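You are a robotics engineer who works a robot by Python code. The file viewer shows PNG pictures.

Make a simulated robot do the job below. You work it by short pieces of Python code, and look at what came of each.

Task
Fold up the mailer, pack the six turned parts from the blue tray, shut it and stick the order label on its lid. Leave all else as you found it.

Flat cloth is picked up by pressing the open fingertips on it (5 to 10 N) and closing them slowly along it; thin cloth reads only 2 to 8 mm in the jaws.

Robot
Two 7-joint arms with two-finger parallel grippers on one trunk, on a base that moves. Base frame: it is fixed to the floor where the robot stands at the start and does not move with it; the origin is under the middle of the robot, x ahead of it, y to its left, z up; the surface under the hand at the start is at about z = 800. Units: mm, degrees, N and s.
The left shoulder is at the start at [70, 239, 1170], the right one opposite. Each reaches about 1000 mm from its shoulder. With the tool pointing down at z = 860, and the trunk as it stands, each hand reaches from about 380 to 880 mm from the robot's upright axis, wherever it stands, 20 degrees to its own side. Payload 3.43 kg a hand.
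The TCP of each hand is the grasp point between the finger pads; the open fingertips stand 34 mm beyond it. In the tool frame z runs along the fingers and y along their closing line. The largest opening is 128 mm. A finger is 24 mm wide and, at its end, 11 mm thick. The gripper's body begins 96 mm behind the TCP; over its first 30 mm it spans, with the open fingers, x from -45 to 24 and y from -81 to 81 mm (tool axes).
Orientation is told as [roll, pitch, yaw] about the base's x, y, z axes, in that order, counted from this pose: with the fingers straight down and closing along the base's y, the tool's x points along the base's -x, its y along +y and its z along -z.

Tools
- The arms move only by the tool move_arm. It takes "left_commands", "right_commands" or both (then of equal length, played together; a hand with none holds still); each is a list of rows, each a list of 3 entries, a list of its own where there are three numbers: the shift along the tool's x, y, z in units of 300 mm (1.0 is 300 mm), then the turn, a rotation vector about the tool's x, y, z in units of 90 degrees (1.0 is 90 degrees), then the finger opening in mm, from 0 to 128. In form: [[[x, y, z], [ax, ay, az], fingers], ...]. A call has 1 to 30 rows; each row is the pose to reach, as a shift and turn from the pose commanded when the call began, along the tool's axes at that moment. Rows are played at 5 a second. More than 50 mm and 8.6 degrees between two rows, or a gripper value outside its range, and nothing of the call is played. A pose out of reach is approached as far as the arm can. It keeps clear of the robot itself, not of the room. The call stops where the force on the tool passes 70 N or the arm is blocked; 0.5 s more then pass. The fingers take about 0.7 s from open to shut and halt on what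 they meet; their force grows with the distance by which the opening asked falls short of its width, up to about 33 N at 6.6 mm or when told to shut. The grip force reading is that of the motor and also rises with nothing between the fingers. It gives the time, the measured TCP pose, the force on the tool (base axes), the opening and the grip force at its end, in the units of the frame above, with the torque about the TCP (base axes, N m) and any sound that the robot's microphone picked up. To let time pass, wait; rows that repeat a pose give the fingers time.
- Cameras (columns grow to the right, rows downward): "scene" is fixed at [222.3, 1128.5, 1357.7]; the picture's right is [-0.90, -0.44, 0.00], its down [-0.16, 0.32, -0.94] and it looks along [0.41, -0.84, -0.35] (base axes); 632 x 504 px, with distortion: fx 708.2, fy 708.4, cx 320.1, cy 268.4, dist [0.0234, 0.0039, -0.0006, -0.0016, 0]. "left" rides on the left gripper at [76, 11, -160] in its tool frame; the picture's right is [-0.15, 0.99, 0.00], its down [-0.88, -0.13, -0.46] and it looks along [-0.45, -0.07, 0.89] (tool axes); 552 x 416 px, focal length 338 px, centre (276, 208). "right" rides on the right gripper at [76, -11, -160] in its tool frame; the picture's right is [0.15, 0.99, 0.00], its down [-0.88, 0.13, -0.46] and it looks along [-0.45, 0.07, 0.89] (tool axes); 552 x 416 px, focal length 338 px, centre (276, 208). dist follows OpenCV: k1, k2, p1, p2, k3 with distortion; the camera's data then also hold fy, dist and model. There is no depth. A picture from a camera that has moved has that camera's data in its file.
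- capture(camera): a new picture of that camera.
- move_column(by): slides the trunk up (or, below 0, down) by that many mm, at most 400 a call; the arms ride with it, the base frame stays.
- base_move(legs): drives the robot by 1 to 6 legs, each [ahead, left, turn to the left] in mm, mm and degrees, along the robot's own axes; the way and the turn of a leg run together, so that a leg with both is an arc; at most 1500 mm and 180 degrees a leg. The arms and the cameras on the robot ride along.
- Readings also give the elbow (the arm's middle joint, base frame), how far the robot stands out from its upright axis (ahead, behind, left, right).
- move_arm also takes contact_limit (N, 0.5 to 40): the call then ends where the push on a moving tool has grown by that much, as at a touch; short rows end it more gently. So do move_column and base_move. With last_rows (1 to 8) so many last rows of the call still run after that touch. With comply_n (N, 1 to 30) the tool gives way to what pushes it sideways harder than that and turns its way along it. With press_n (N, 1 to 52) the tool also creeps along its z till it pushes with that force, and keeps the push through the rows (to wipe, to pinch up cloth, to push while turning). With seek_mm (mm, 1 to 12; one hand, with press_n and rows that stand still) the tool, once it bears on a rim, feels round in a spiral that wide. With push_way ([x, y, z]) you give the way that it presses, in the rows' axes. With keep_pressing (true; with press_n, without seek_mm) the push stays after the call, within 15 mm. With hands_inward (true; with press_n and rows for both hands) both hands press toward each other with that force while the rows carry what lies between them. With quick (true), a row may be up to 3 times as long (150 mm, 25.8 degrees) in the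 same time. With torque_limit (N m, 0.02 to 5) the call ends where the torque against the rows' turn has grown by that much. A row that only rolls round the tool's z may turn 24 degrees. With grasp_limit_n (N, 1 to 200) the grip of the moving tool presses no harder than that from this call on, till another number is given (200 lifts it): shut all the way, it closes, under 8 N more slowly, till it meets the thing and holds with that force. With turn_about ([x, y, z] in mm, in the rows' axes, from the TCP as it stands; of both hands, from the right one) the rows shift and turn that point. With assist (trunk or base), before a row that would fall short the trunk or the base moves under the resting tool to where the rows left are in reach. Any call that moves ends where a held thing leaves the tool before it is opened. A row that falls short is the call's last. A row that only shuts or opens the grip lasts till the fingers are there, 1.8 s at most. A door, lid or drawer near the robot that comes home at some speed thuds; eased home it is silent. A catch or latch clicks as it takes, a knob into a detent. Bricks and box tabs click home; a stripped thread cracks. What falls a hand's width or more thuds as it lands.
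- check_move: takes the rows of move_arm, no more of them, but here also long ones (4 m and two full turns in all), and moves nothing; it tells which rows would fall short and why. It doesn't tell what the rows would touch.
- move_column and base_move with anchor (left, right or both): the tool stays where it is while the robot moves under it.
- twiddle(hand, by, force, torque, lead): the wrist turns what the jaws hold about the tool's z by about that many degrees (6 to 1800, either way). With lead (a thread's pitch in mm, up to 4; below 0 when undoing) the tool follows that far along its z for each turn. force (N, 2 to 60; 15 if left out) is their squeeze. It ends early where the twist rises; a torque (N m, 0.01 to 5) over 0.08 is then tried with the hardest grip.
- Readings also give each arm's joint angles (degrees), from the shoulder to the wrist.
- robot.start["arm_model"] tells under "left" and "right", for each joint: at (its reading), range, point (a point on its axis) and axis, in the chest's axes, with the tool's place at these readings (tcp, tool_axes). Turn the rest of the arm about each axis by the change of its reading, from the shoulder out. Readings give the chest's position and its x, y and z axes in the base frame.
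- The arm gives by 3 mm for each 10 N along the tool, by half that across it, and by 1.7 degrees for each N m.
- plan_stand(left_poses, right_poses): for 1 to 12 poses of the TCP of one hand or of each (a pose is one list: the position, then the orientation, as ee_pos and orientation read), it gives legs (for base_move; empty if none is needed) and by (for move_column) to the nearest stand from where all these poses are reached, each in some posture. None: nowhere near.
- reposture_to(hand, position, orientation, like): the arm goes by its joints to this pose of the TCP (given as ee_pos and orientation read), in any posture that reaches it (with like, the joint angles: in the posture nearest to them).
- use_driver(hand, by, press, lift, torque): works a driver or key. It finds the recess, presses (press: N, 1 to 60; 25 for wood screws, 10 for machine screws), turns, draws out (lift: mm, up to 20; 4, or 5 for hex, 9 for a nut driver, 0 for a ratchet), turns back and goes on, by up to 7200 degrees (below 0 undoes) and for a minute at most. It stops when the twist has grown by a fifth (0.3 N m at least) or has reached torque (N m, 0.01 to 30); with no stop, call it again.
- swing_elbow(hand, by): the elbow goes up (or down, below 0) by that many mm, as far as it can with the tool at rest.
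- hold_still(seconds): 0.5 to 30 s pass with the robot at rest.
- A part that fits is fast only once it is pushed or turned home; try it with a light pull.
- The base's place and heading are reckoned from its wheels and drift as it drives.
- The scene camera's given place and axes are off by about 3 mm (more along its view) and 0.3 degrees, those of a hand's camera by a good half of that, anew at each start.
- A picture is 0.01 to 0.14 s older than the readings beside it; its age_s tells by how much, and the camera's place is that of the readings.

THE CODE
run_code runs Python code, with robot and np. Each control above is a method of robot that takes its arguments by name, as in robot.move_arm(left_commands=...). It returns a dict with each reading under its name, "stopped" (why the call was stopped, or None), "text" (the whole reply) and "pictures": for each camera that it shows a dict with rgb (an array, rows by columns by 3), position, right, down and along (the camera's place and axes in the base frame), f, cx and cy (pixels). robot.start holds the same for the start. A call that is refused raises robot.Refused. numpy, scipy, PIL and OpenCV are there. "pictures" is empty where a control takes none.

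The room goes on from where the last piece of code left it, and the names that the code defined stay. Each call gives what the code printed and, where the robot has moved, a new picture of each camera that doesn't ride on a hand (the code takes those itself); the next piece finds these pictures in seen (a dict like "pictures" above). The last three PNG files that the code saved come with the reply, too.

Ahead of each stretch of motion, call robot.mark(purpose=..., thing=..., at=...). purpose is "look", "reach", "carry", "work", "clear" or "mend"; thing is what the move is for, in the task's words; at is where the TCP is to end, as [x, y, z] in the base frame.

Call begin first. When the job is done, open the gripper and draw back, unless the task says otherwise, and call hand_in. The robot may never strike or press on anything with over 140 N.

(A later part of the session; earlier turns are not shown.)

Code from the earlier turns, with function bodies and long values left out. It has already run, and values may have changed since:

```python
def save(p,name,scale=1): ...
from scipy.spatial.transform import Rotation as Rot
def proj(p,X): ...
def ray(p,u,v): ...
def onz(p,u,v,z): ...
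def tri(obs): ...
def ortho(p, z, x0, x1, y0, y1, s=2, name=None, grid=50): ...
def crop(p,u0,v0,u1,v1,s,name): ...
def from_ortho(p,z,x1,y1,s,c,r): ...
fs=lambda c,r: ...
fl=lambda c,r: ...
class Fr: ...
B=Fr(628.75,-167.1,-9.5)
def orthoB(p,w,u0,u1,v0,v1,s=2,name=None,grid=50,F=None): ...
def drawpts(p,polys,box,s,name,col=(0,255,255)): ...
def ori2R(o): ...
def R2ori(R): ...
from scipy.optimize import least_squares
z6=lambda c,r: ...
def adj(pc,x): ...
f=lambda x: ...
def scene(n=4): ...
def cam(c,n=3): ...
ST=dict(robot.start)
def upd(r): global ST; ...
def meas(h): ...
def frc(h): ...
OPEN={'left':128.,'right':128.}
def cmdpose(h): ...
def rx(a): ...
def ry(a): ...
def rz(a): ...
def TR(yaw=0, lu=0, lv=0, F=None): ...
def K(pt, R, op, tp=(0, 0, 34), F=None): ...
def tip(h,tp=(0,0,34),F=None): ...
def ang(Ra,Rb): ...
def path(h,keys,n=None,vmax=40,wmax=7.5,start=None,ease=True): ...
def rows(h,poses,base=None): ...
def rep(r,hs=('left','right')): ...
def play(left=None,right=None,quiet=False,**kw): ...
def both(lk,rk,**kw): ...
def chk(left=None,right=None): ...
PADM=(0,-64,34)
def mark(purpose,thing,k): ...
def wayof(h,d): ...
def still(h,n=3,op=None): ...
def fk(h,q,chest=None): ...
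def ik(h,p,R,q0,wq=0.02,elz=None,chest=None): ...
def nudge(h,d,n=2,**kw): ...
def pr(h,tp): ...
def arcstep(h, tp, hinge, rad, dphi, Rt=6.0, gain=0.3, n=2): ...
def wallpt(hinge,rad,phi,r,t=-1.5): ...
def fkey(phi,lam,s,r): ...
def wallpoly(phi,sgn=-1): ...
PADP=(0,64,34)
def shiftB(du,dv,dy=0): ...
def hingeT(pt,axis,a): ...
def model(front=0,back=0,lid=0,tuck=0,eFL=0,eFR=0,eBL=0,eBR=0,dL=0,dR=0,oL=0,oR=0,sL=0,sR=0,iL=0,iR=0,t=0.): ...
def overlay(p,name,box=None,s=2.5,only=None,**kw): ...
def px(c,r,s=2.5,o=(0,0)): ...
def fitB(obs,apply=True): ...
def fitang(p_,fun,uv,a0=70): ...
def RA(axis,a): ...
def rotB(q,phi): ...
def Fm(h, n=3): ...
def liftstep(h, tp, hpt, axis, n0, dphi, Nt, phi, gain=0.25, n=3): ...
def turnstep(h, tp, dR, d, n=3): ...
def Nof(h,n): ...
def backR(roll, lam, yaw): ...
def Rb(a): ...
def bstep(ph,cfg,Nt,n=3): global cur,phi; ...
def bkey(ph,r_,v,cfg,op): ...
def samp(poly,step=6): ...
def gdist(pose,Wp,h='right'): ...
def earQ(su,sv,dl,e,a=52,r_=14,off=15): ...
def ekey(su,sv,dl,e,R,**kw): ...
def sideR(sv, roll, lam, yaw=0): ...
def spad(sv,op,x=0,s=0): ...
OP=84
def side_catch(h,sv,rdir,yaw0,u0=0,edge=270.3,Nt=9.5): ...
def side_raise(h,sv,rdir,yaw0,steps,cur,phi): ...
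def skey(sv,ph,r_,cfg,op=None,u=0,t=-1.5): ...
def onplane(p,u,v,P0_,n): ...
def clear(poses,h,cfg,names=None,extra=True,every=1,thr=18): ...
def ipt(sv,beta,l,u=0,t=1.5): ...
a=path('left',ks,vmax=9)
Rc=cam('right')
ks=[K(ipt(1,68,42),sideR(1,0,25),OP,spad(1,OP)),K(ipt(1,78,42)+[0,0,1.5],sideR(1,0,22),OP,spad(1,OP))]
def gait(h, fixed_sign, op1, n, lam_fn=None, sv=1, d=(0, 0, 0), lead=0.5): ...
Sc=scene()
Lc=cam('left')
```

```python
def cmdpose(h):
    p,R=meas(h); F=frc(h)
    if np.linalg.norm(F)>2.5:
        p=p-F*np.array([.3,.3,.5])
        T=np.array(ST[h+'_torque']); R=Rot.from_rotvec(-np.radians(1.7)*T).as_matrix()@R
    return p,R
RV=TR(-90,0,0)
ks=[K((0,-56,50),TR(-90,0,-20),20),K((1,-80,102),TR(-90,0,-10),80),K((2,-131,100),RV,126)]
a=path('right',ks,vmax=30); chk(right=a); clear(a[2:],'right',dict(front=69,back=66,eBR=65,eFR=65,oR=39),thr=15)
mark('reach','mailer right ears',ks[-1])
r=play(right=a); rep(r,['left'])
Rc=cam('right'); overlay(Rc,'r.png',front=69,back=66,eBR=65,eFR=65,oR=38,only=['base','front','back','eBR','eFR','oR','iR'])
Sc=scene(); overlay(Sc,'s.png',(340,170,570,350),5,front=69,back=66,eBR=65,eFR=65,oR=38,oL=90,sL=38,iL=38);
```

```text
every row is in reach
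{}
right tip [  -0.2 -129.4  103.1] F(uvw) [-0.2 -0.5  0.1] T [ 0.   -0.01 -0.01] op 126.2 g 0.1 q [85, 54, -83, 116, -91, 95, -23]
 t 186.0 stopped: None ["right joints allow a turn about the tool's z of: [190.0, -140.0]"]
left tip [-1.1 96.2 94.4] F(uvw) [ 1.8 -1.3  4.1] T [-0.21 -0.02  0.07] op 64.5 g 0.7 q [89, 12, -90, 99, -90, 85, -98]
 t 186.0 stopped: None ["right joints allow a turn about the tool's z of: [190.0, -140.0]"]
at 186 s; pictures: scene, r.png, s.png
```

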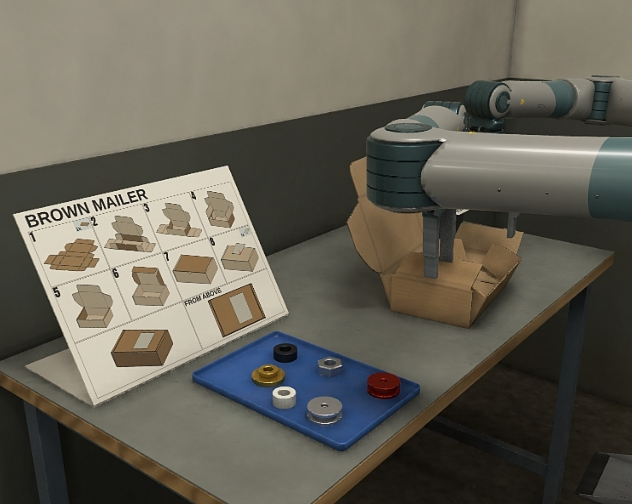

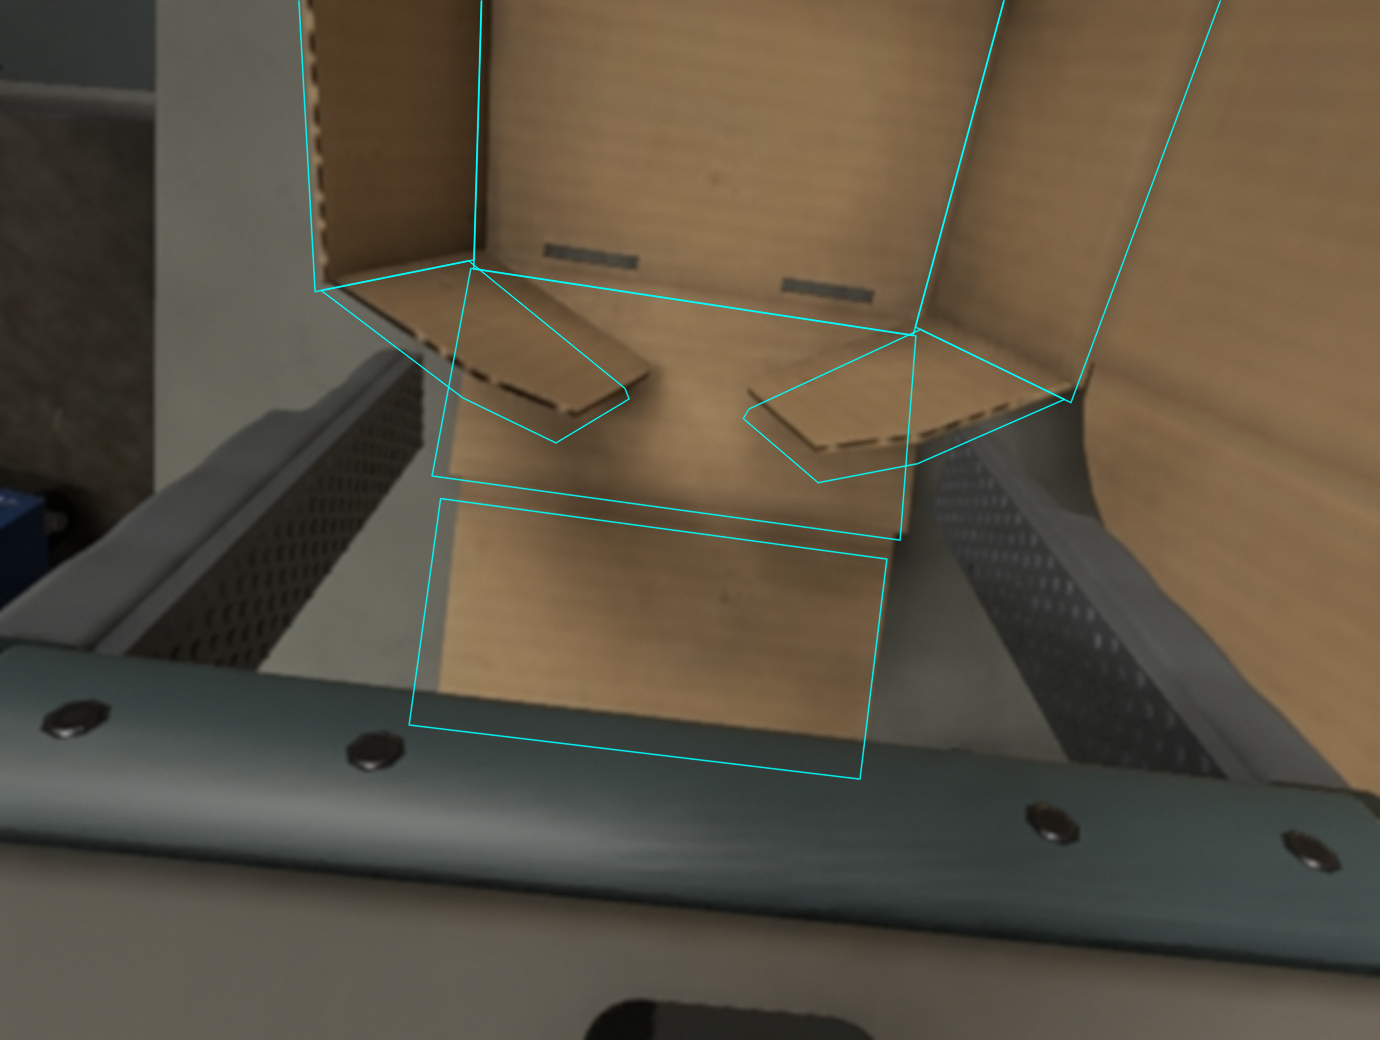

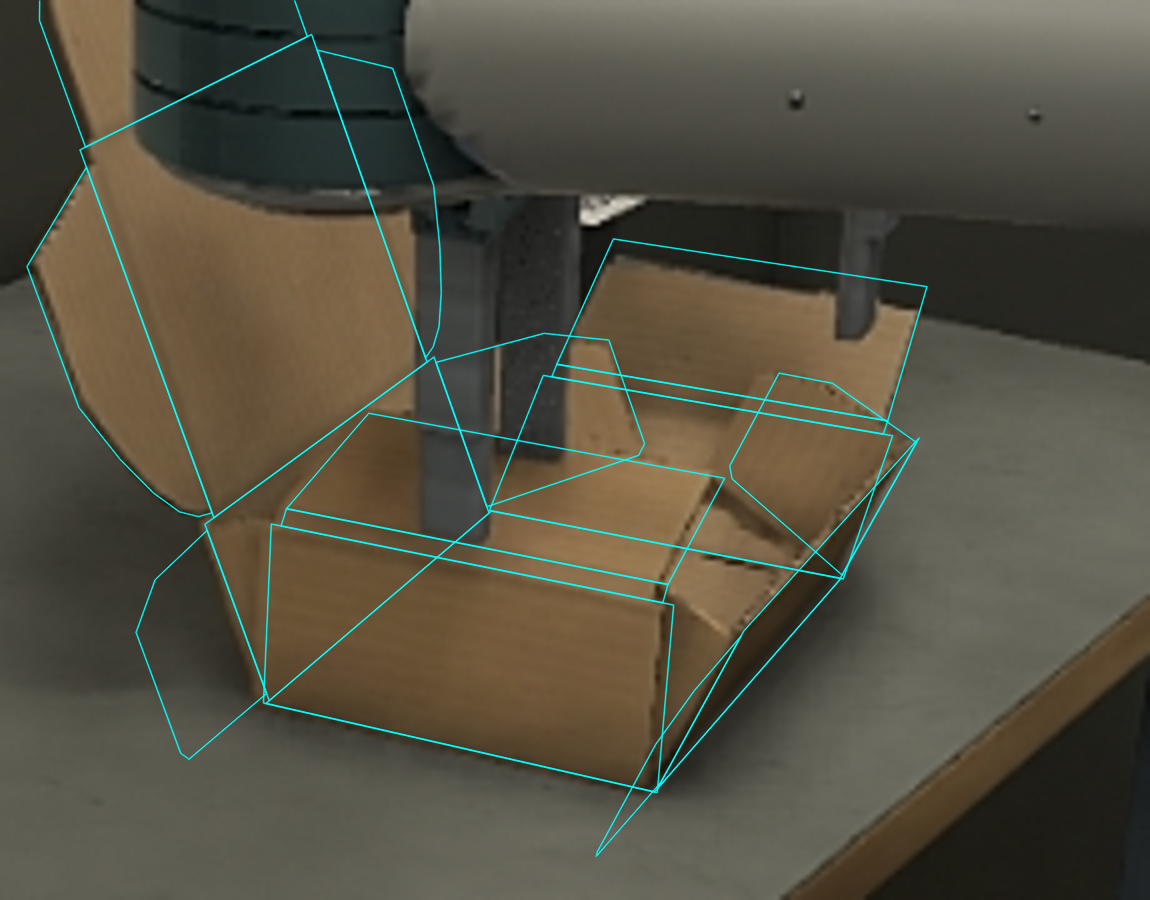

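```python
fitB([(Rc,(-40.6,-112.2,2.6),px(591,256)),(Rc,(40.6,-112.2,2.6),px(827,290)),(Sc,(-78,120,1),px(653,790,5,(340,170))),(Sc,(78,120,1),px(256,698,5,(340,170)))])
def fitcfg(obs,names,x0,fixed={}):
    def f(x):
        m=model(**{**fixed,**dict(zip(names,x))}); return np.concatenate([proj(p_,B.W(m[n_][i_]))-uv for p_,n_,i_,uv in obs])
    s=least_squares(f,x0); c=dict(zip(names,s.x.round(1))); print(c,'res',s.fun.round(1).tolist()); return c
c=fitcfg([(Rc,'eFR',3,px(573,412)),(Rc,'eFR',4,px(650,371)),(Rc,'eFR',1,px(335,284)),(Rc,'eBR',3,px(818,449)),(Rc,'eBR',4,px(750,391)),(Rc,'eBR',1,px(1074,386))],['front','eFR','back','eBR'],[69,65,66,65])
m=model(**c); print(m['eFR'][1:4].round(1),m['eBR'][1:4].round(1)); pr('right',PADP); pr('right',PADM); print(ST['right_orientation']); pr('left',(0,-32,34))
```

```text
shift [2. 4. 0.] dyaw 0.57 res [-0.1, 0.4, -0.0, 0.3, -0.5, 1.5, -0.3, 2.1]
B [ 547.4 -152.6  800. ] -3.78
{'front': np.float64(68.7), 'eFR': np.float64(70.5), 'back': np.float64(68.2), 'eBR': np.float64(69.3)} res [1.7, 0.3, -0.3, 0.4, -1.7, -1.6, 0.4, 0.4, -0.8, -0.4, -0.2, -1.0]
[[-102.6 -115.5   67. ]
 [ -59.6 -131.4   80. ]
 [ -33.3 -139.7   77.4]] [[ 103.2 -115.5   66.8]
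 [  60.6 -132.3   80. ]
 [  34.5 -141.1   77.6]]
[  60.6 -134.1  102.5] F [-0.2 -0.5  0.1] T [ 0.   -0.01 -0.01]
[ -67.4 -132.7  103.7] F [-0.2 -0.5  0.1] T [ 0.   -0.01 -0.01]
[-0.5, -0.2, -94.4]
[-2.6 60.3 97.4] F [ 1.8 -1.3  4.1] T [-0.21 -0.01  0.07]
at 186 s; pictures: none, as the robot has not moved
```

```python
RV=TR(-90,0,0)
mark('work','mailer front and back walls (by the ears)',K((0.5,-120,66),RV,64))
r=play(right=path('right',[K((0.5,-129,84),RV,122),K((0.5,-129,77),RV,122)],vmax=7,ease=False))
def earhold(dl,e,dw):
    d=np.radians(dl);e_=np.radians(e); r_,a_=67.3,45
    u=77+r_*np.sin(d)-a_*np.sin(e_)*np.cos(d); w=1.3+r_*np.cos(d)+a_*np.sin(e_)*np.sin(d)
    return K((0.5,-115.5-a_*np.cos(e_)+1.5,w-dw),RV,2*u-1)
ps=[earhold(dl,e,dw) for dl,e,dw in [(19,72,2.8),(16.5,74,3),(14,76,3.2),(11.5,78,3.4),(9,80,3.5),(6.5,82,3.6),(4,84,3.7),(2,85,3.8),(2,85,3.8)]]
r=play(right=ps); rep(r,['left'])
Rc=cam('right'); overlay(Rc,'r.png',front=88,back=88,eBR=85,eFR=85,oR=38,only=['base','front','back','eBR','eFR'])
Lc=cam('left'); save(Lc,'l.png',2)
Sc=scene(); crop(Sc,340,120,570,350,4,'s.png')
```

```text
right tip [   1.3 -129.4   80.3] F(uvw) [ 2.1 -1.1  9. ] T [-0.07  0.33  0.08] op 122.3 g 0.1 q [82, 53, -84, 116, -94, 92, -24]
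 t 187.7 stopped: None ["right joints allow a turn about the tool's z of: [190.0, -140.0]"]
right tip [   1.2 -118.9   70.9] F(uvw) [-1.9 -4.1 17.3] T [-0.18 -0.02 -0.04] op 66.5 g 0.1 q [82, 52, -84, 115, -95, 92, -23]
 t 189.8 stopped: None ["right joints allow a turn about the tool's z of: [190.0, -150.0]"]
left tip [-2.4 91.7 94.1] F(uvw) [ 0.9 -0.1  1.7] T [-0.06 -0.05  0.07] op 64.4 g 0.0 q [89, 12, -90, 98, -90, 85, -98]
 t 189.8 stopped: None ["right joints allow a turn about the tool's z of: [190.0, -150.0]"]
at 190 s; pictures: scene, r.png, l.png, s.png
```

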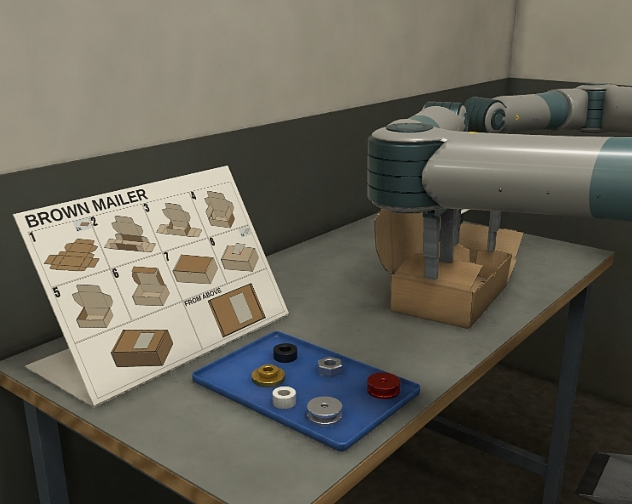

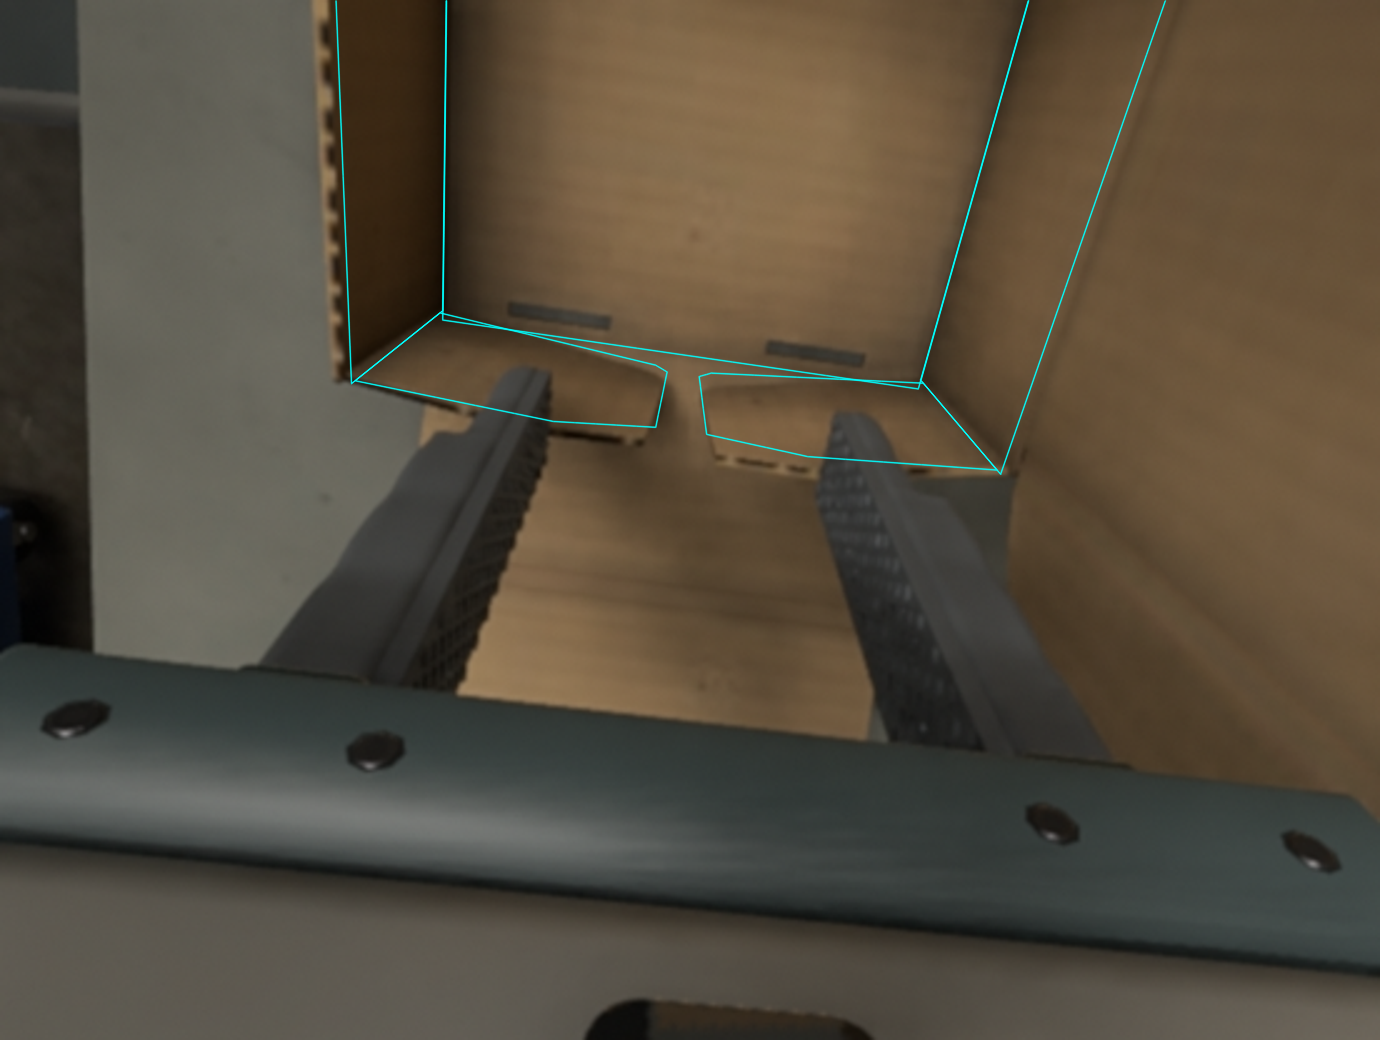

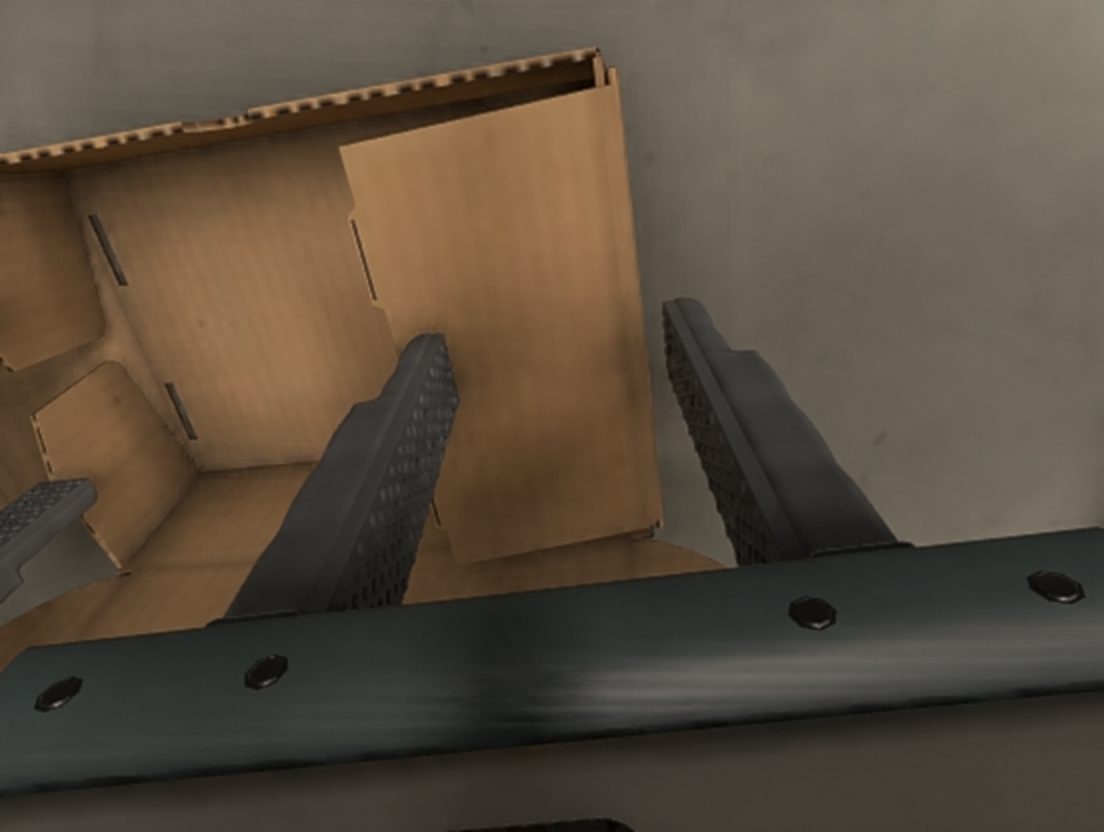

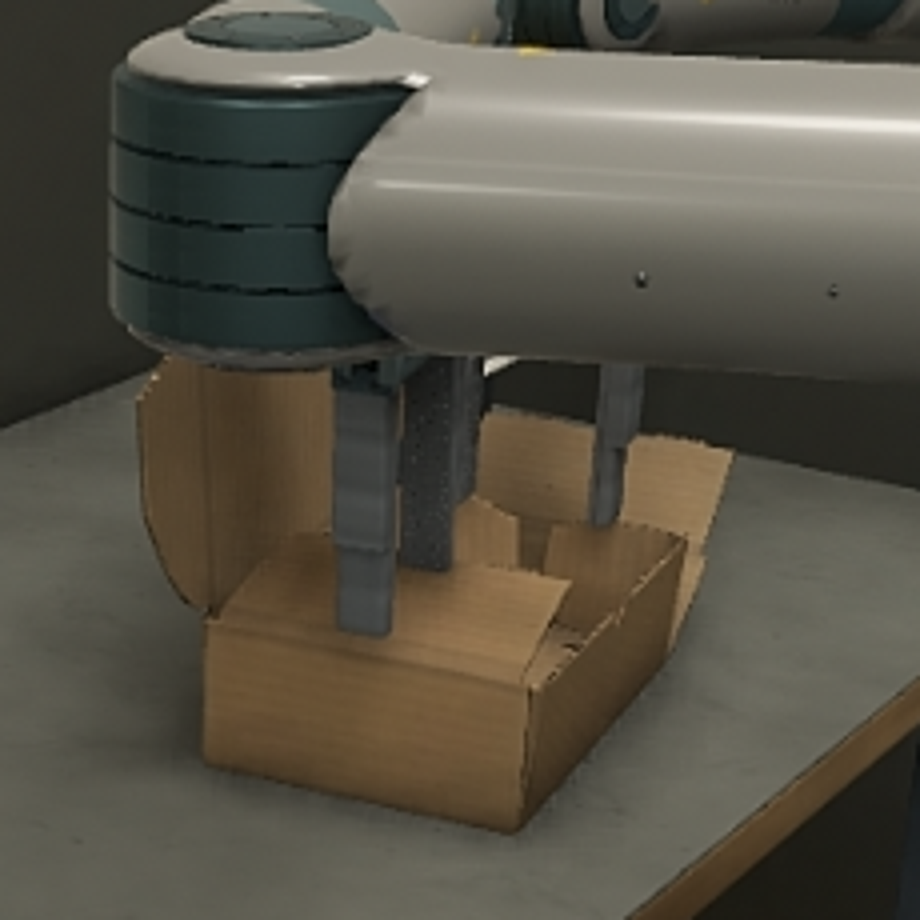

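```python
def ckey(sv,beta,l,vout,u=0,lam=0):
    q=ipt(sv,beta,l,u); op=vout-abs(q[1]); return K(q,sideR(sv,0,lam),op,spad(-sv,op))
ps=[ckey(1,be,l,vo,-1,la) for be,l,vo,la in [(83,53,125,3),(92,52,125,1),(102,52,124.5,0),(112,52,124,0),(122,52,123.5,0),(131,52,123,0),(139,52,123,0),(146,52,123,0),(152,52,122.5,0),(157,52,122,0),(161,52,121.5,0)]]
chk(left=ps)
mark('work','mailer left inner wall',ckey(1,180,52,120))
r=play(left=ps); rep(r,['right'])
Lc=cam('left'); save(Lc,'l.png',2.5); Rc=cam('right'); save(Rc,'r.png',1.5)
Sc=scene(); crop(Sc,340,170,570,350,5,'s.png')
```

```text
every row is in reach
left tip [ -2.3 106.7  28. ] F(uvw) [ 1.9 -3.4  2.8] T [-0.15 -0.03  0.  ] op 28.5 g 0.8 q [85, 11, -95, 97, -96, 84, -97]
 t 192.4 stopped: None ["left joints allow a turn about the tool's z of: [70.0, -280.0]"]
right tip [   1.3 -118.4   70.7] F(uvw) [-2.8 -2.8 17.3] T [-0.1  -0.02  0.01] op 66.0 g 0.0 q [82, 52, -84, 115, -95, 92, -23]
 t 192.4 stopped: None ["left joints allow a turn about the tool's z of: [70.0, -280.0]"]
at 192 s; pictures: scene, l.png, r.png, s.png
```

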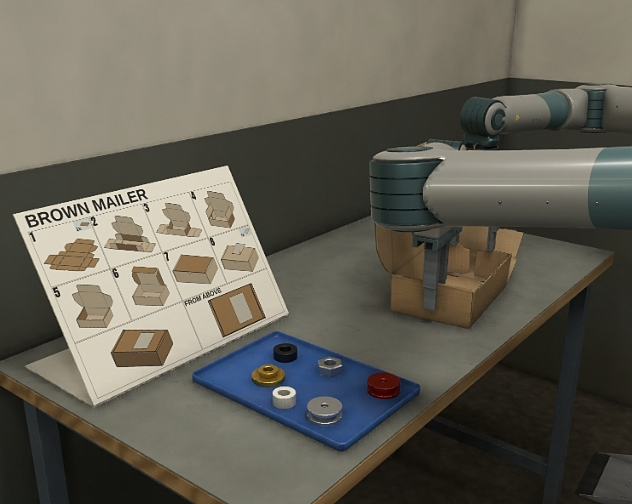

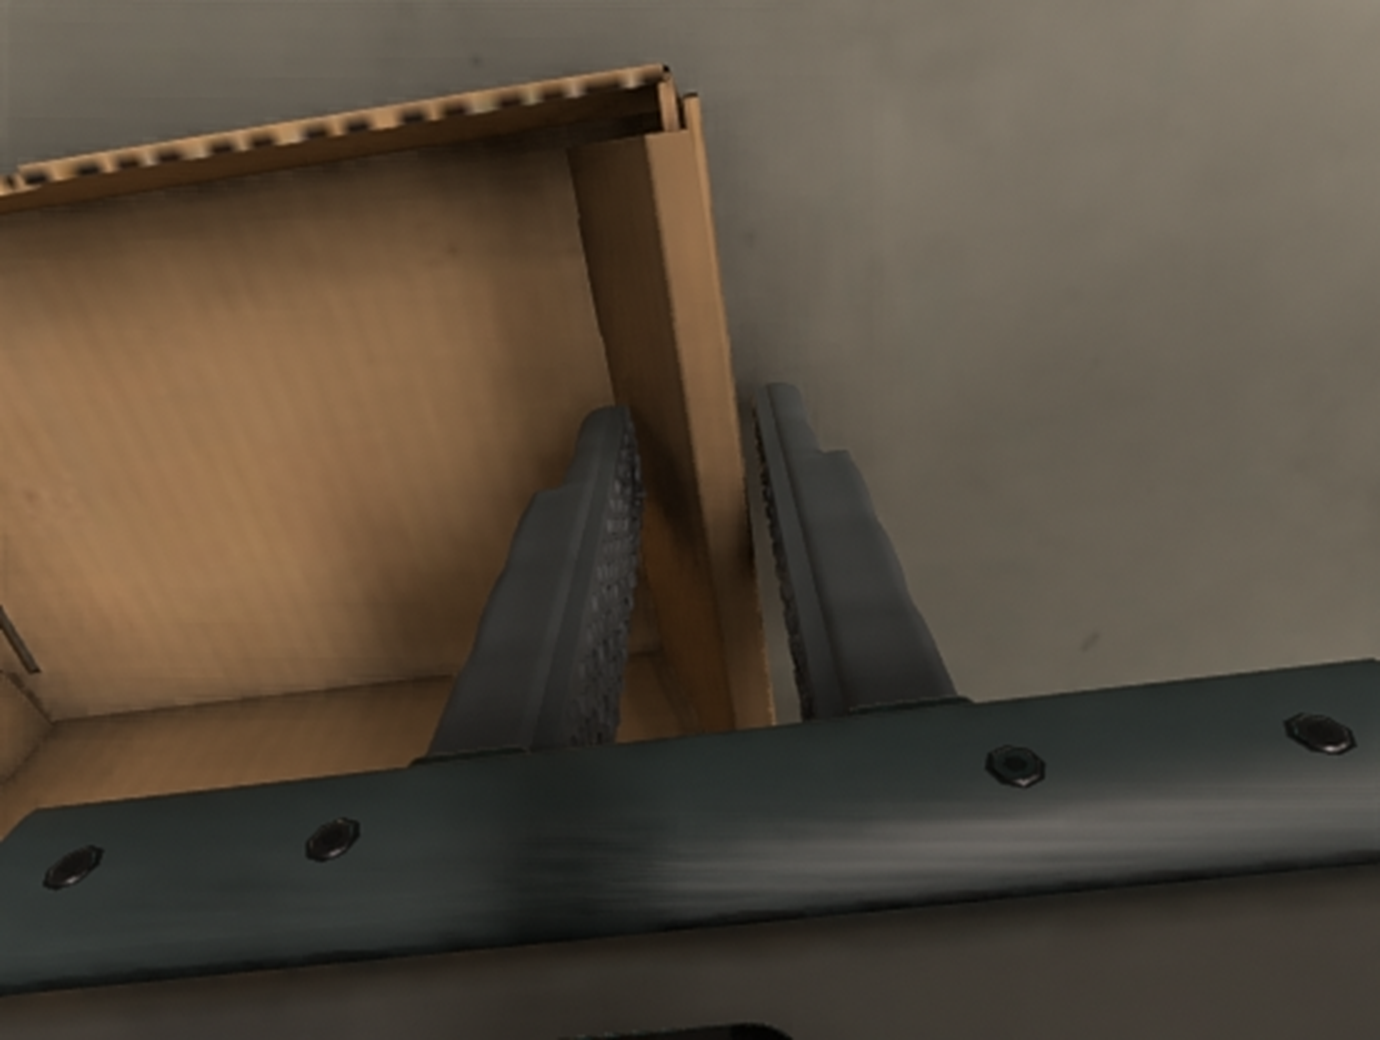

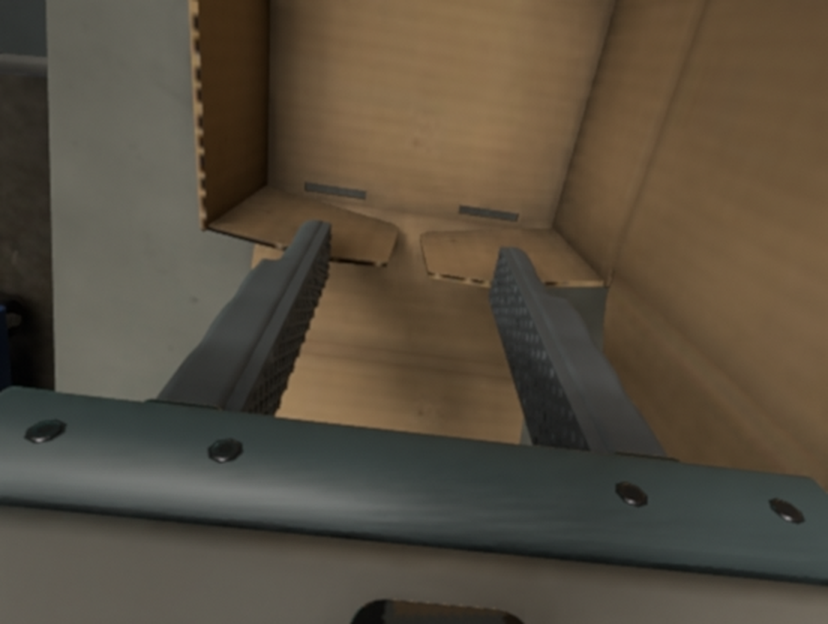

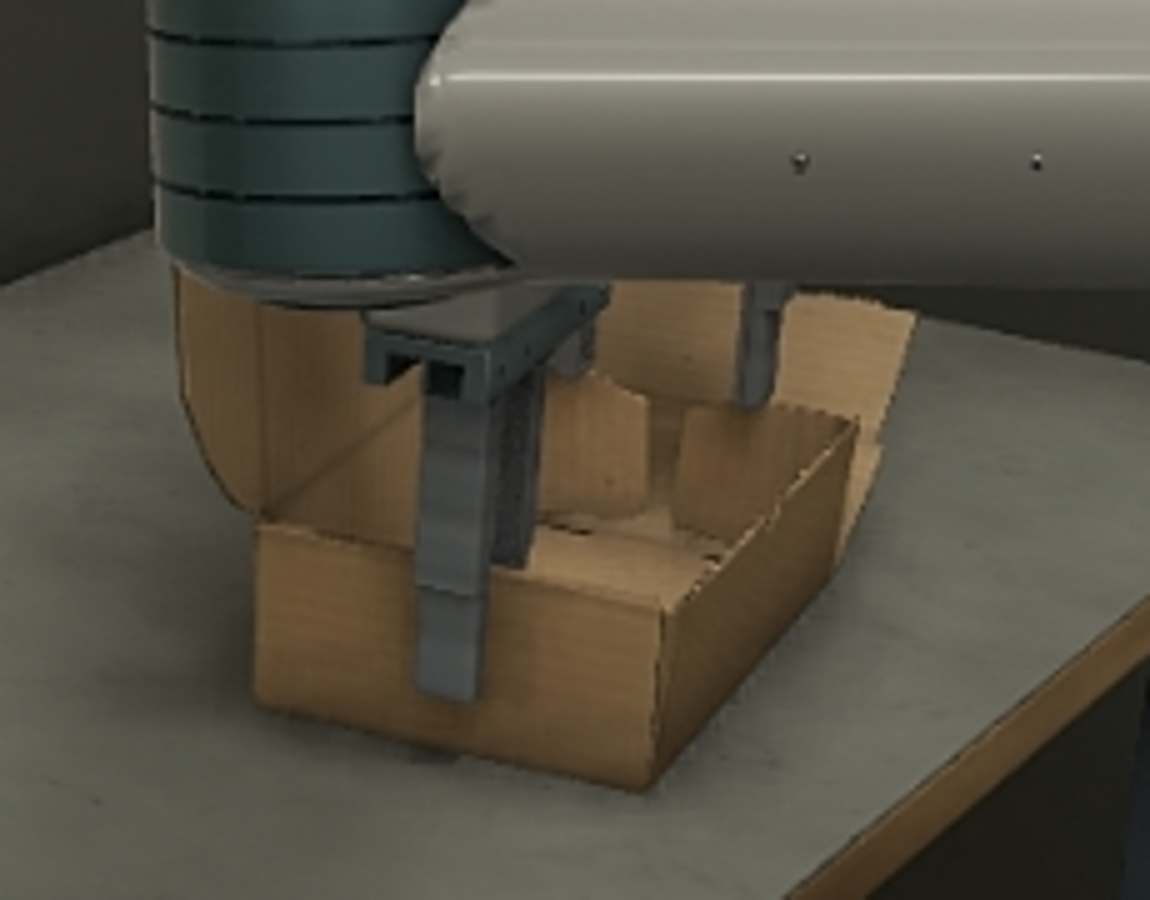

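```python
p,R=cmdpose('left')
ps=[(p+B.R@[0,dv,dw],R,op) for dv,dw,op in [(1.5,-1,24.5),(3.2,-2,20.5),(4.8,-2.8,16.5),(6.2,-3.4,12.5),(7,-3.8,8.5),(7.2,-4,5),(7.2,-4,4),(7.2,-4,4)]]
r=play(left=ps,grasp_limit_n=22); print(r['text'][-300:])
Lc=cam('left'); save(Lc,'l.png',2.5)
```

```text
left tip [ -1.6 108.7  28.9] F(uvw) [ -0.6 -11.7  13.6] T [-0.73 -0.19  0.04] op 19.7 g 18.4 q [85, 12, -95, 97, -96, 84, -98]
 t 194.1 stopped: None ["left joints allow a turn about the tool's z of: [70.0, -280.0]"]
ts allow a turn about the tool's z of: [70.0, -280.0]
trunk travel left (down, up): [-650.0, 290.0]
robot x, y, heading: [1.6, -2.2, -0.0]
stands out: [608.0, 299.0, 355.0, 629.0]
chest position: [2.5, -2.6, 1173.3]
chest axes: [[1.0, -0.0002, -0.0017], [0.0002, 1.0, 0.0018], [0.0017, -0.0018, 1.0]]
at 194 s; pictures: scene, l.png
```

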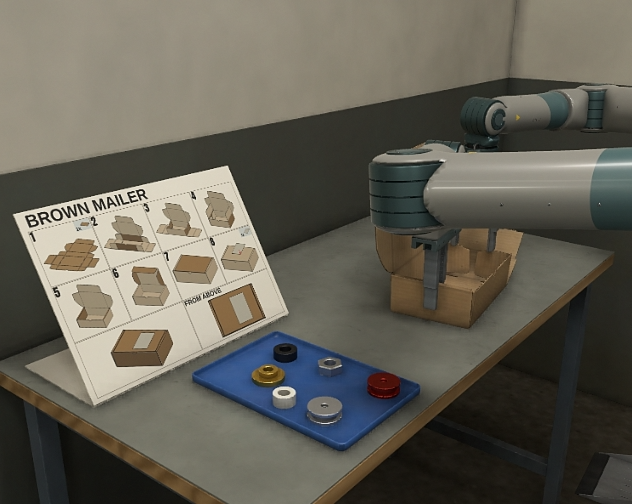

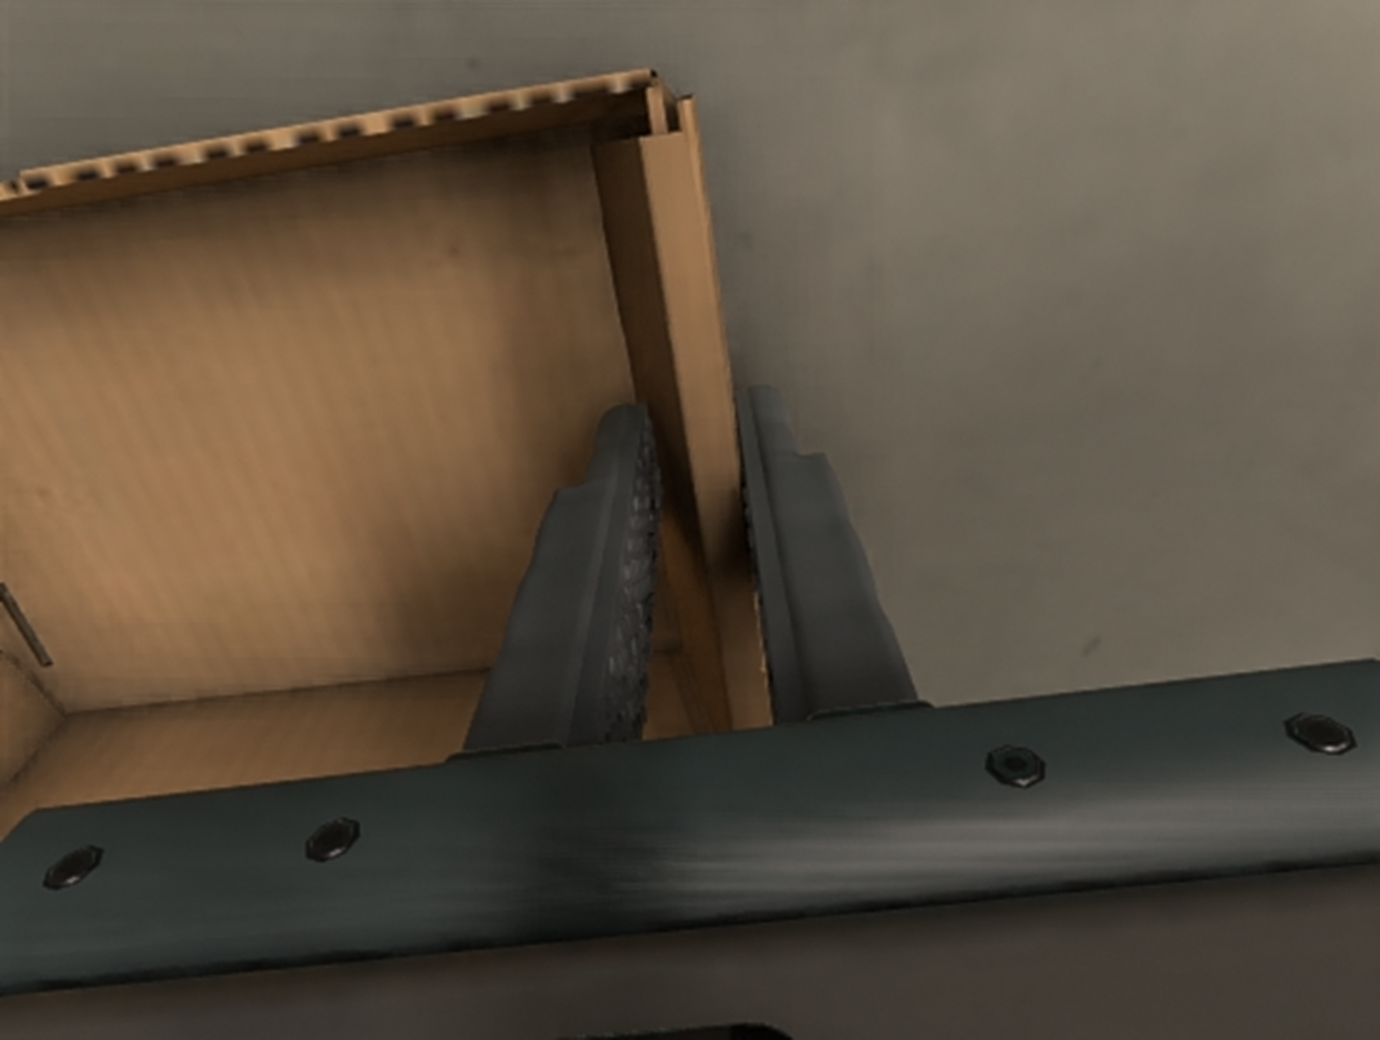

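```python
p,R=cmdpose('left')
ps=[(p+B.R@[0,dv,dw],R,4) for dv,dw in [(-0.5,2),(-1,4),(-1,5.5),(-1,6),(-1,6),(-1,6)]]
r=play(left=ps,grasp_limit_n=30); rep(r,['right'])
Lc=cam('left'); save(Lc,'l.png',2.5)
```

```text
left tip [ -1.7 114.   29. ] F(uvw) [-0.7 -0.6  0.7] T [-0.06 -0.19  0.  ] op 8.6 g 22.5 q [85, 12, -95, 97, -96, 85, -98]
 t 195.8 stopped: None ["left joints allow a turn about the tool's z of: [70.0, -280.0]"]
right tip [   1.9 -117.5   72.1] F(uvw) [-1.5 -0.7 15.5] T [-0.11 -0.02 -0.06] op 66.7 g 0.1 q [82, 52, -84, 115, -95, 92, -23]
 t 195.8 stopped: None ["left joints allow a turn about the tool's z of: [70.0, -280.0]"]
at 196 s; pictures: scene, l.png
```

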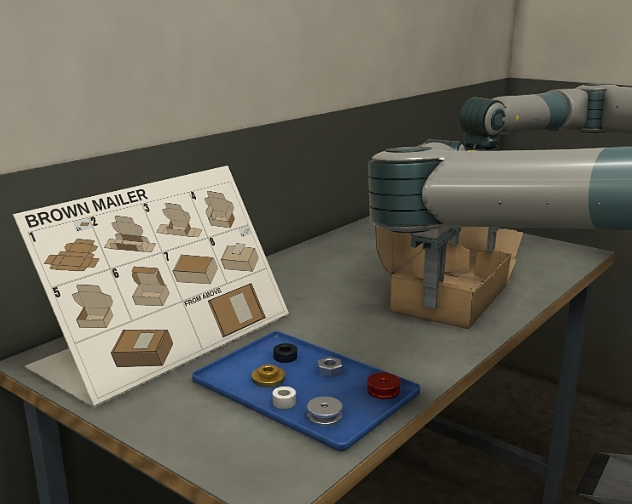

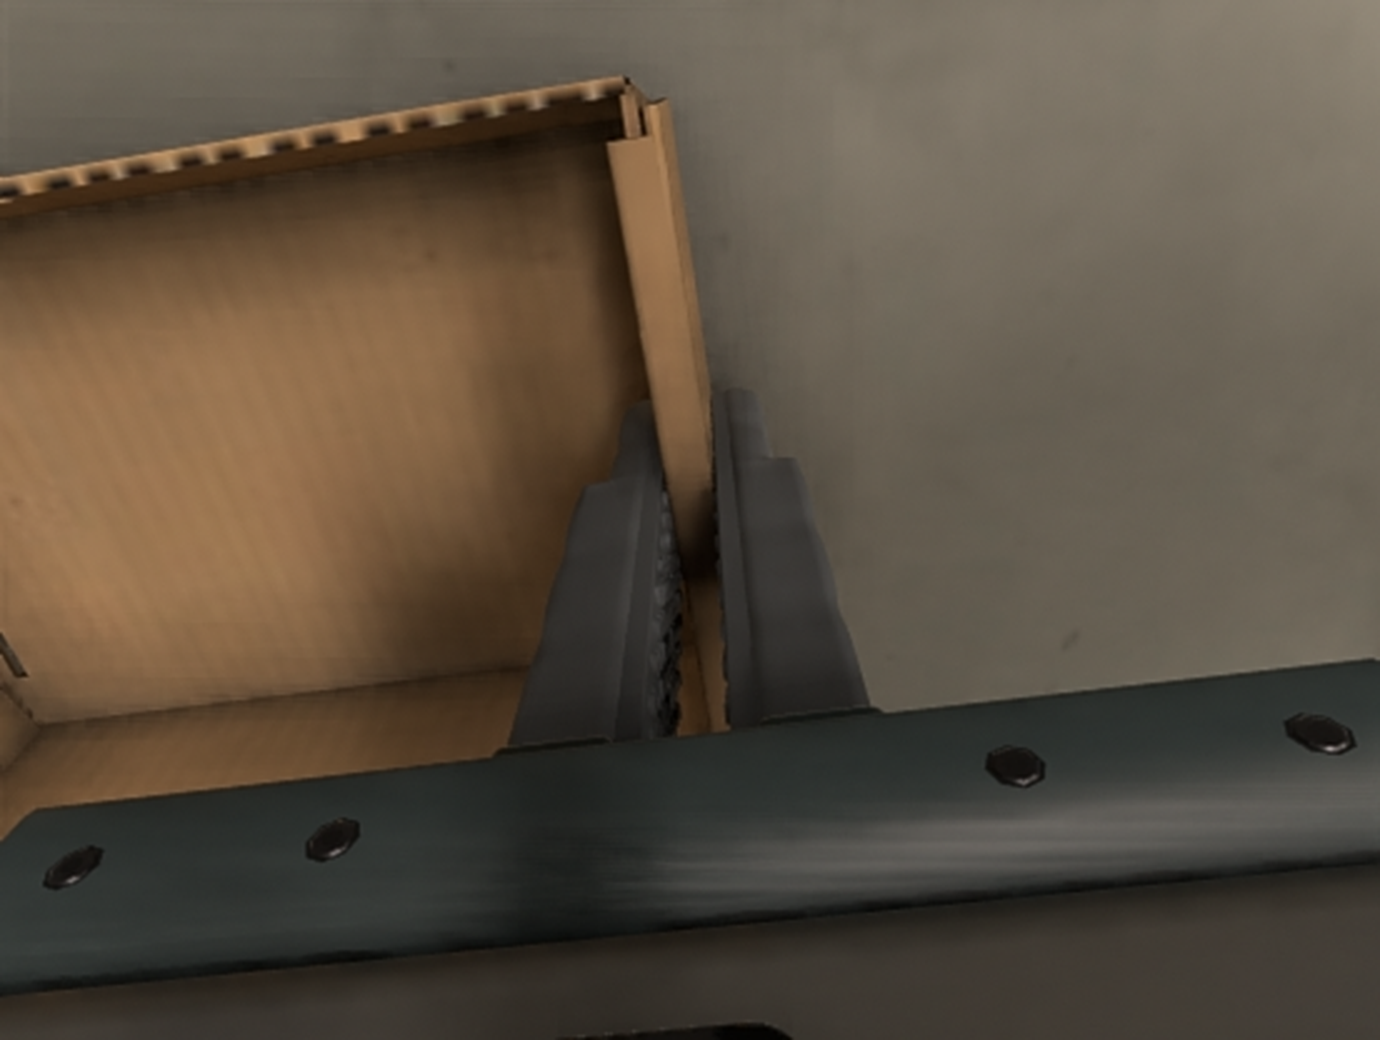

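```python
p,R=cmdpose('left')
ps=[(p+B.R@[0,0,dw],R,4) for dw in (0,0,-3,-6,-9,-12,-14,-14)]
r=play(left=ps,grasp_limit_n=11); print(r['text'][-420:])
Lc=cam('left'); save(Lc,'l.png',2.5)
```

```text
left tip [ -1.  112.8  21.9] F(uvw) [ 0.1 -0.1 14.7] T [-0.05  0.05  0.04] op 9.5 g 10.8 q [85, 12, -96, 97, -96, 84, -98]
 t 198.1 stopped: None ["left joints allow a turn about the tool's z of: [70.0, -280.0]", 'heard: click, click']
ngles: [81.8, 51.5, -83.8, 115.2, -94.9, 92.2, -22.9]
right_elbow: [359.1, -551.9, 1135.4]
left joints allow a turn about the tool's z of: [70.0, -280.0]
trunk travel left (down, up): [-650.0, 290.0]
robot x, y, heading: [1.6, -2.1, -0.0]
stands out: [608.0, 299.0, 353.0, 628.0]
chest position: [2.9, -0.3, 1172.4]
chest axes: [[1.0, -0.0001, -0.0019], [0.0001, 1.0, 0.0007], [0.0019, -0.0007, 1.0]]
heard: click, click
at 198 s; pictures: scene, l.png
```

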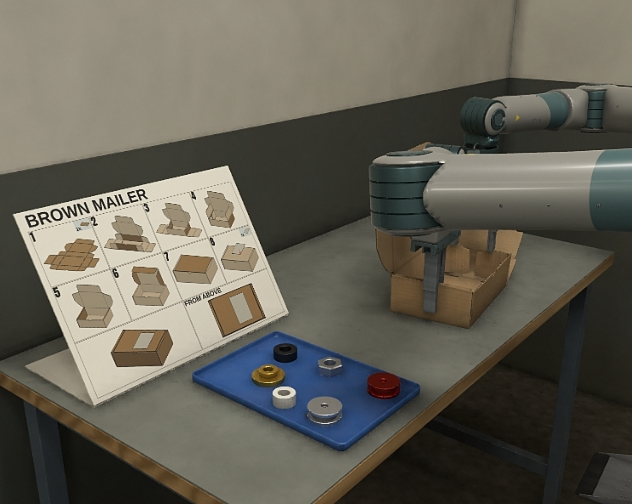

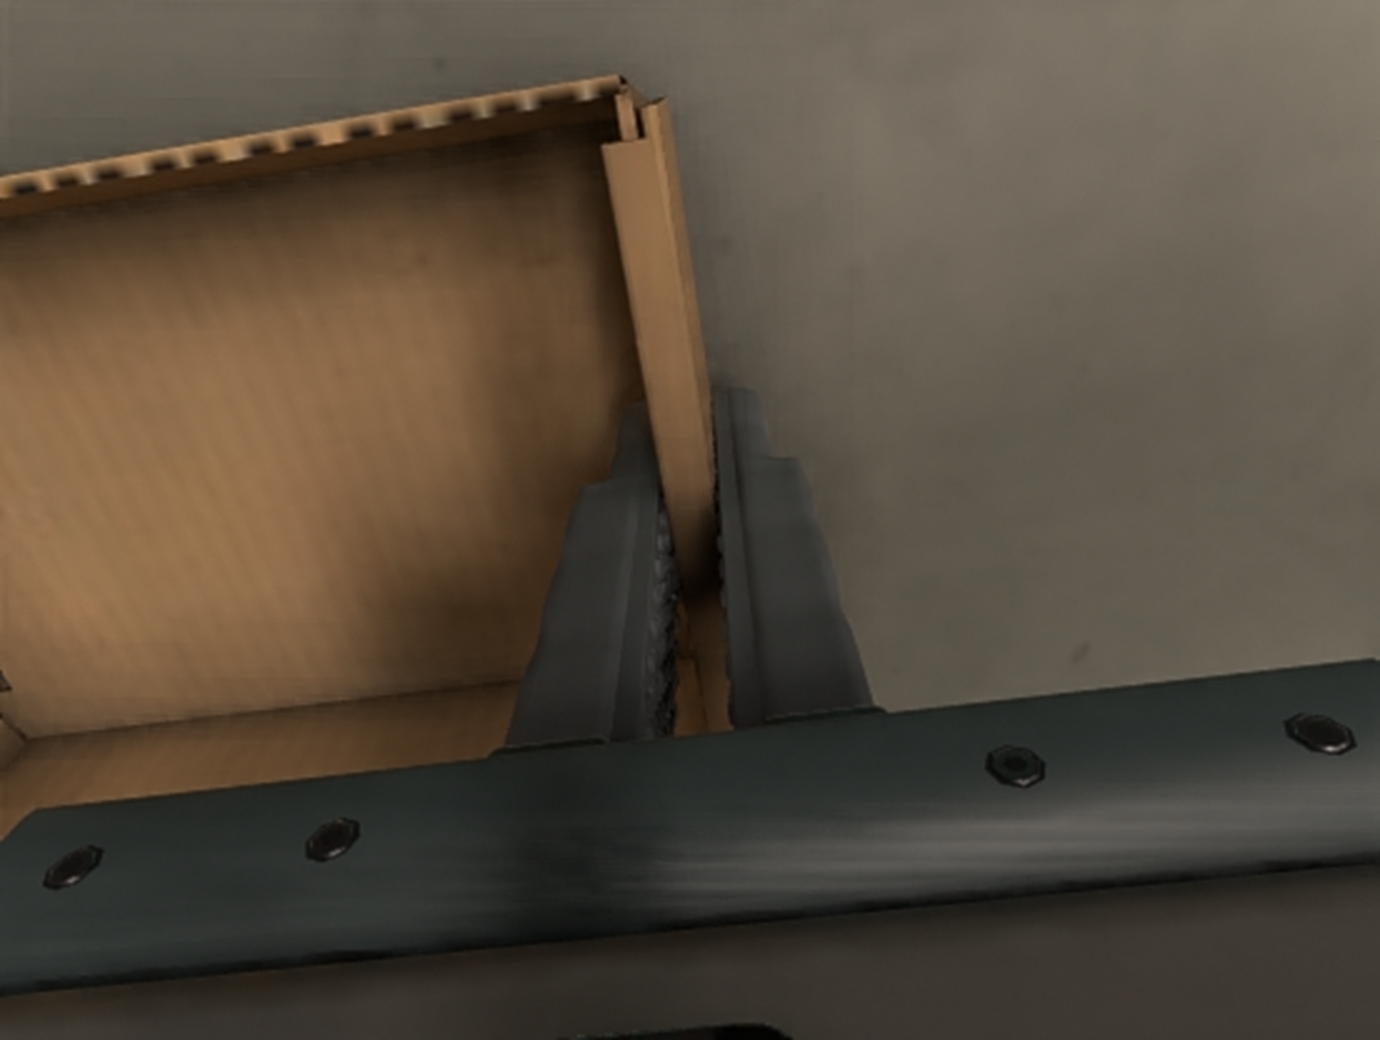

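```python
r=play(left=still('left',2,3),grasp_limit_n=26,quiet=True)
Sc=scene(); Rc=cam('right')
print(fitcfg([(Sc,'iR',2,px(917,315,5,(340,170)))],['oR'],[38]))
OP=64
def ipad(sv,op,out=0,s=0): return np.array([0,-sv*(op/2+out),34.-s])
ks=[K((1,-122,98),RV,66),K((1,-190,128),TR(-50,0,-8),OP),K((0,-262,118),sideR(-1,0,18,-8),OP,ipad(-1,OP,11)),K((0,-258,76),sideR(-1,0,24),OP,ipad(-1,OP,11))]
a=path('right',ks,vmax=34); chk(right=a); clear(a[2:],'right',dict(front=86,back=86,eBR=80,eFR=80,oR=40),thr=15)
q=np.array(ST['right_joint angles'])
for p_,R_,o_ in a[::3]+a[-1:]:
    q,e=ik('right',p_,R_,q); print(q.round(0),round(e,1))
```

```text
{'oR': np.float64(30.7)} res [-0.0, 0.0]
{'oR': np.float64(30.7)}
every row is in reach
{}
[ 83.  52. -83. 115. -93.  93. -24.] 0.0
[ 84.  57. -80. 115. -89.  92. -46.] 0.0
[ 83.  64. -78. 112. -85.  91. -76.] 0.0
[  81.   72.  -76.  108.  -82.   86. -111.] 0.0
[  77.   77.  -76.  102.  -77.   83. -144.] 0.0
[  71.   76.  -77.   97.  -73.   76. -159.] 0.0
at 199 s; pictures: scene
```

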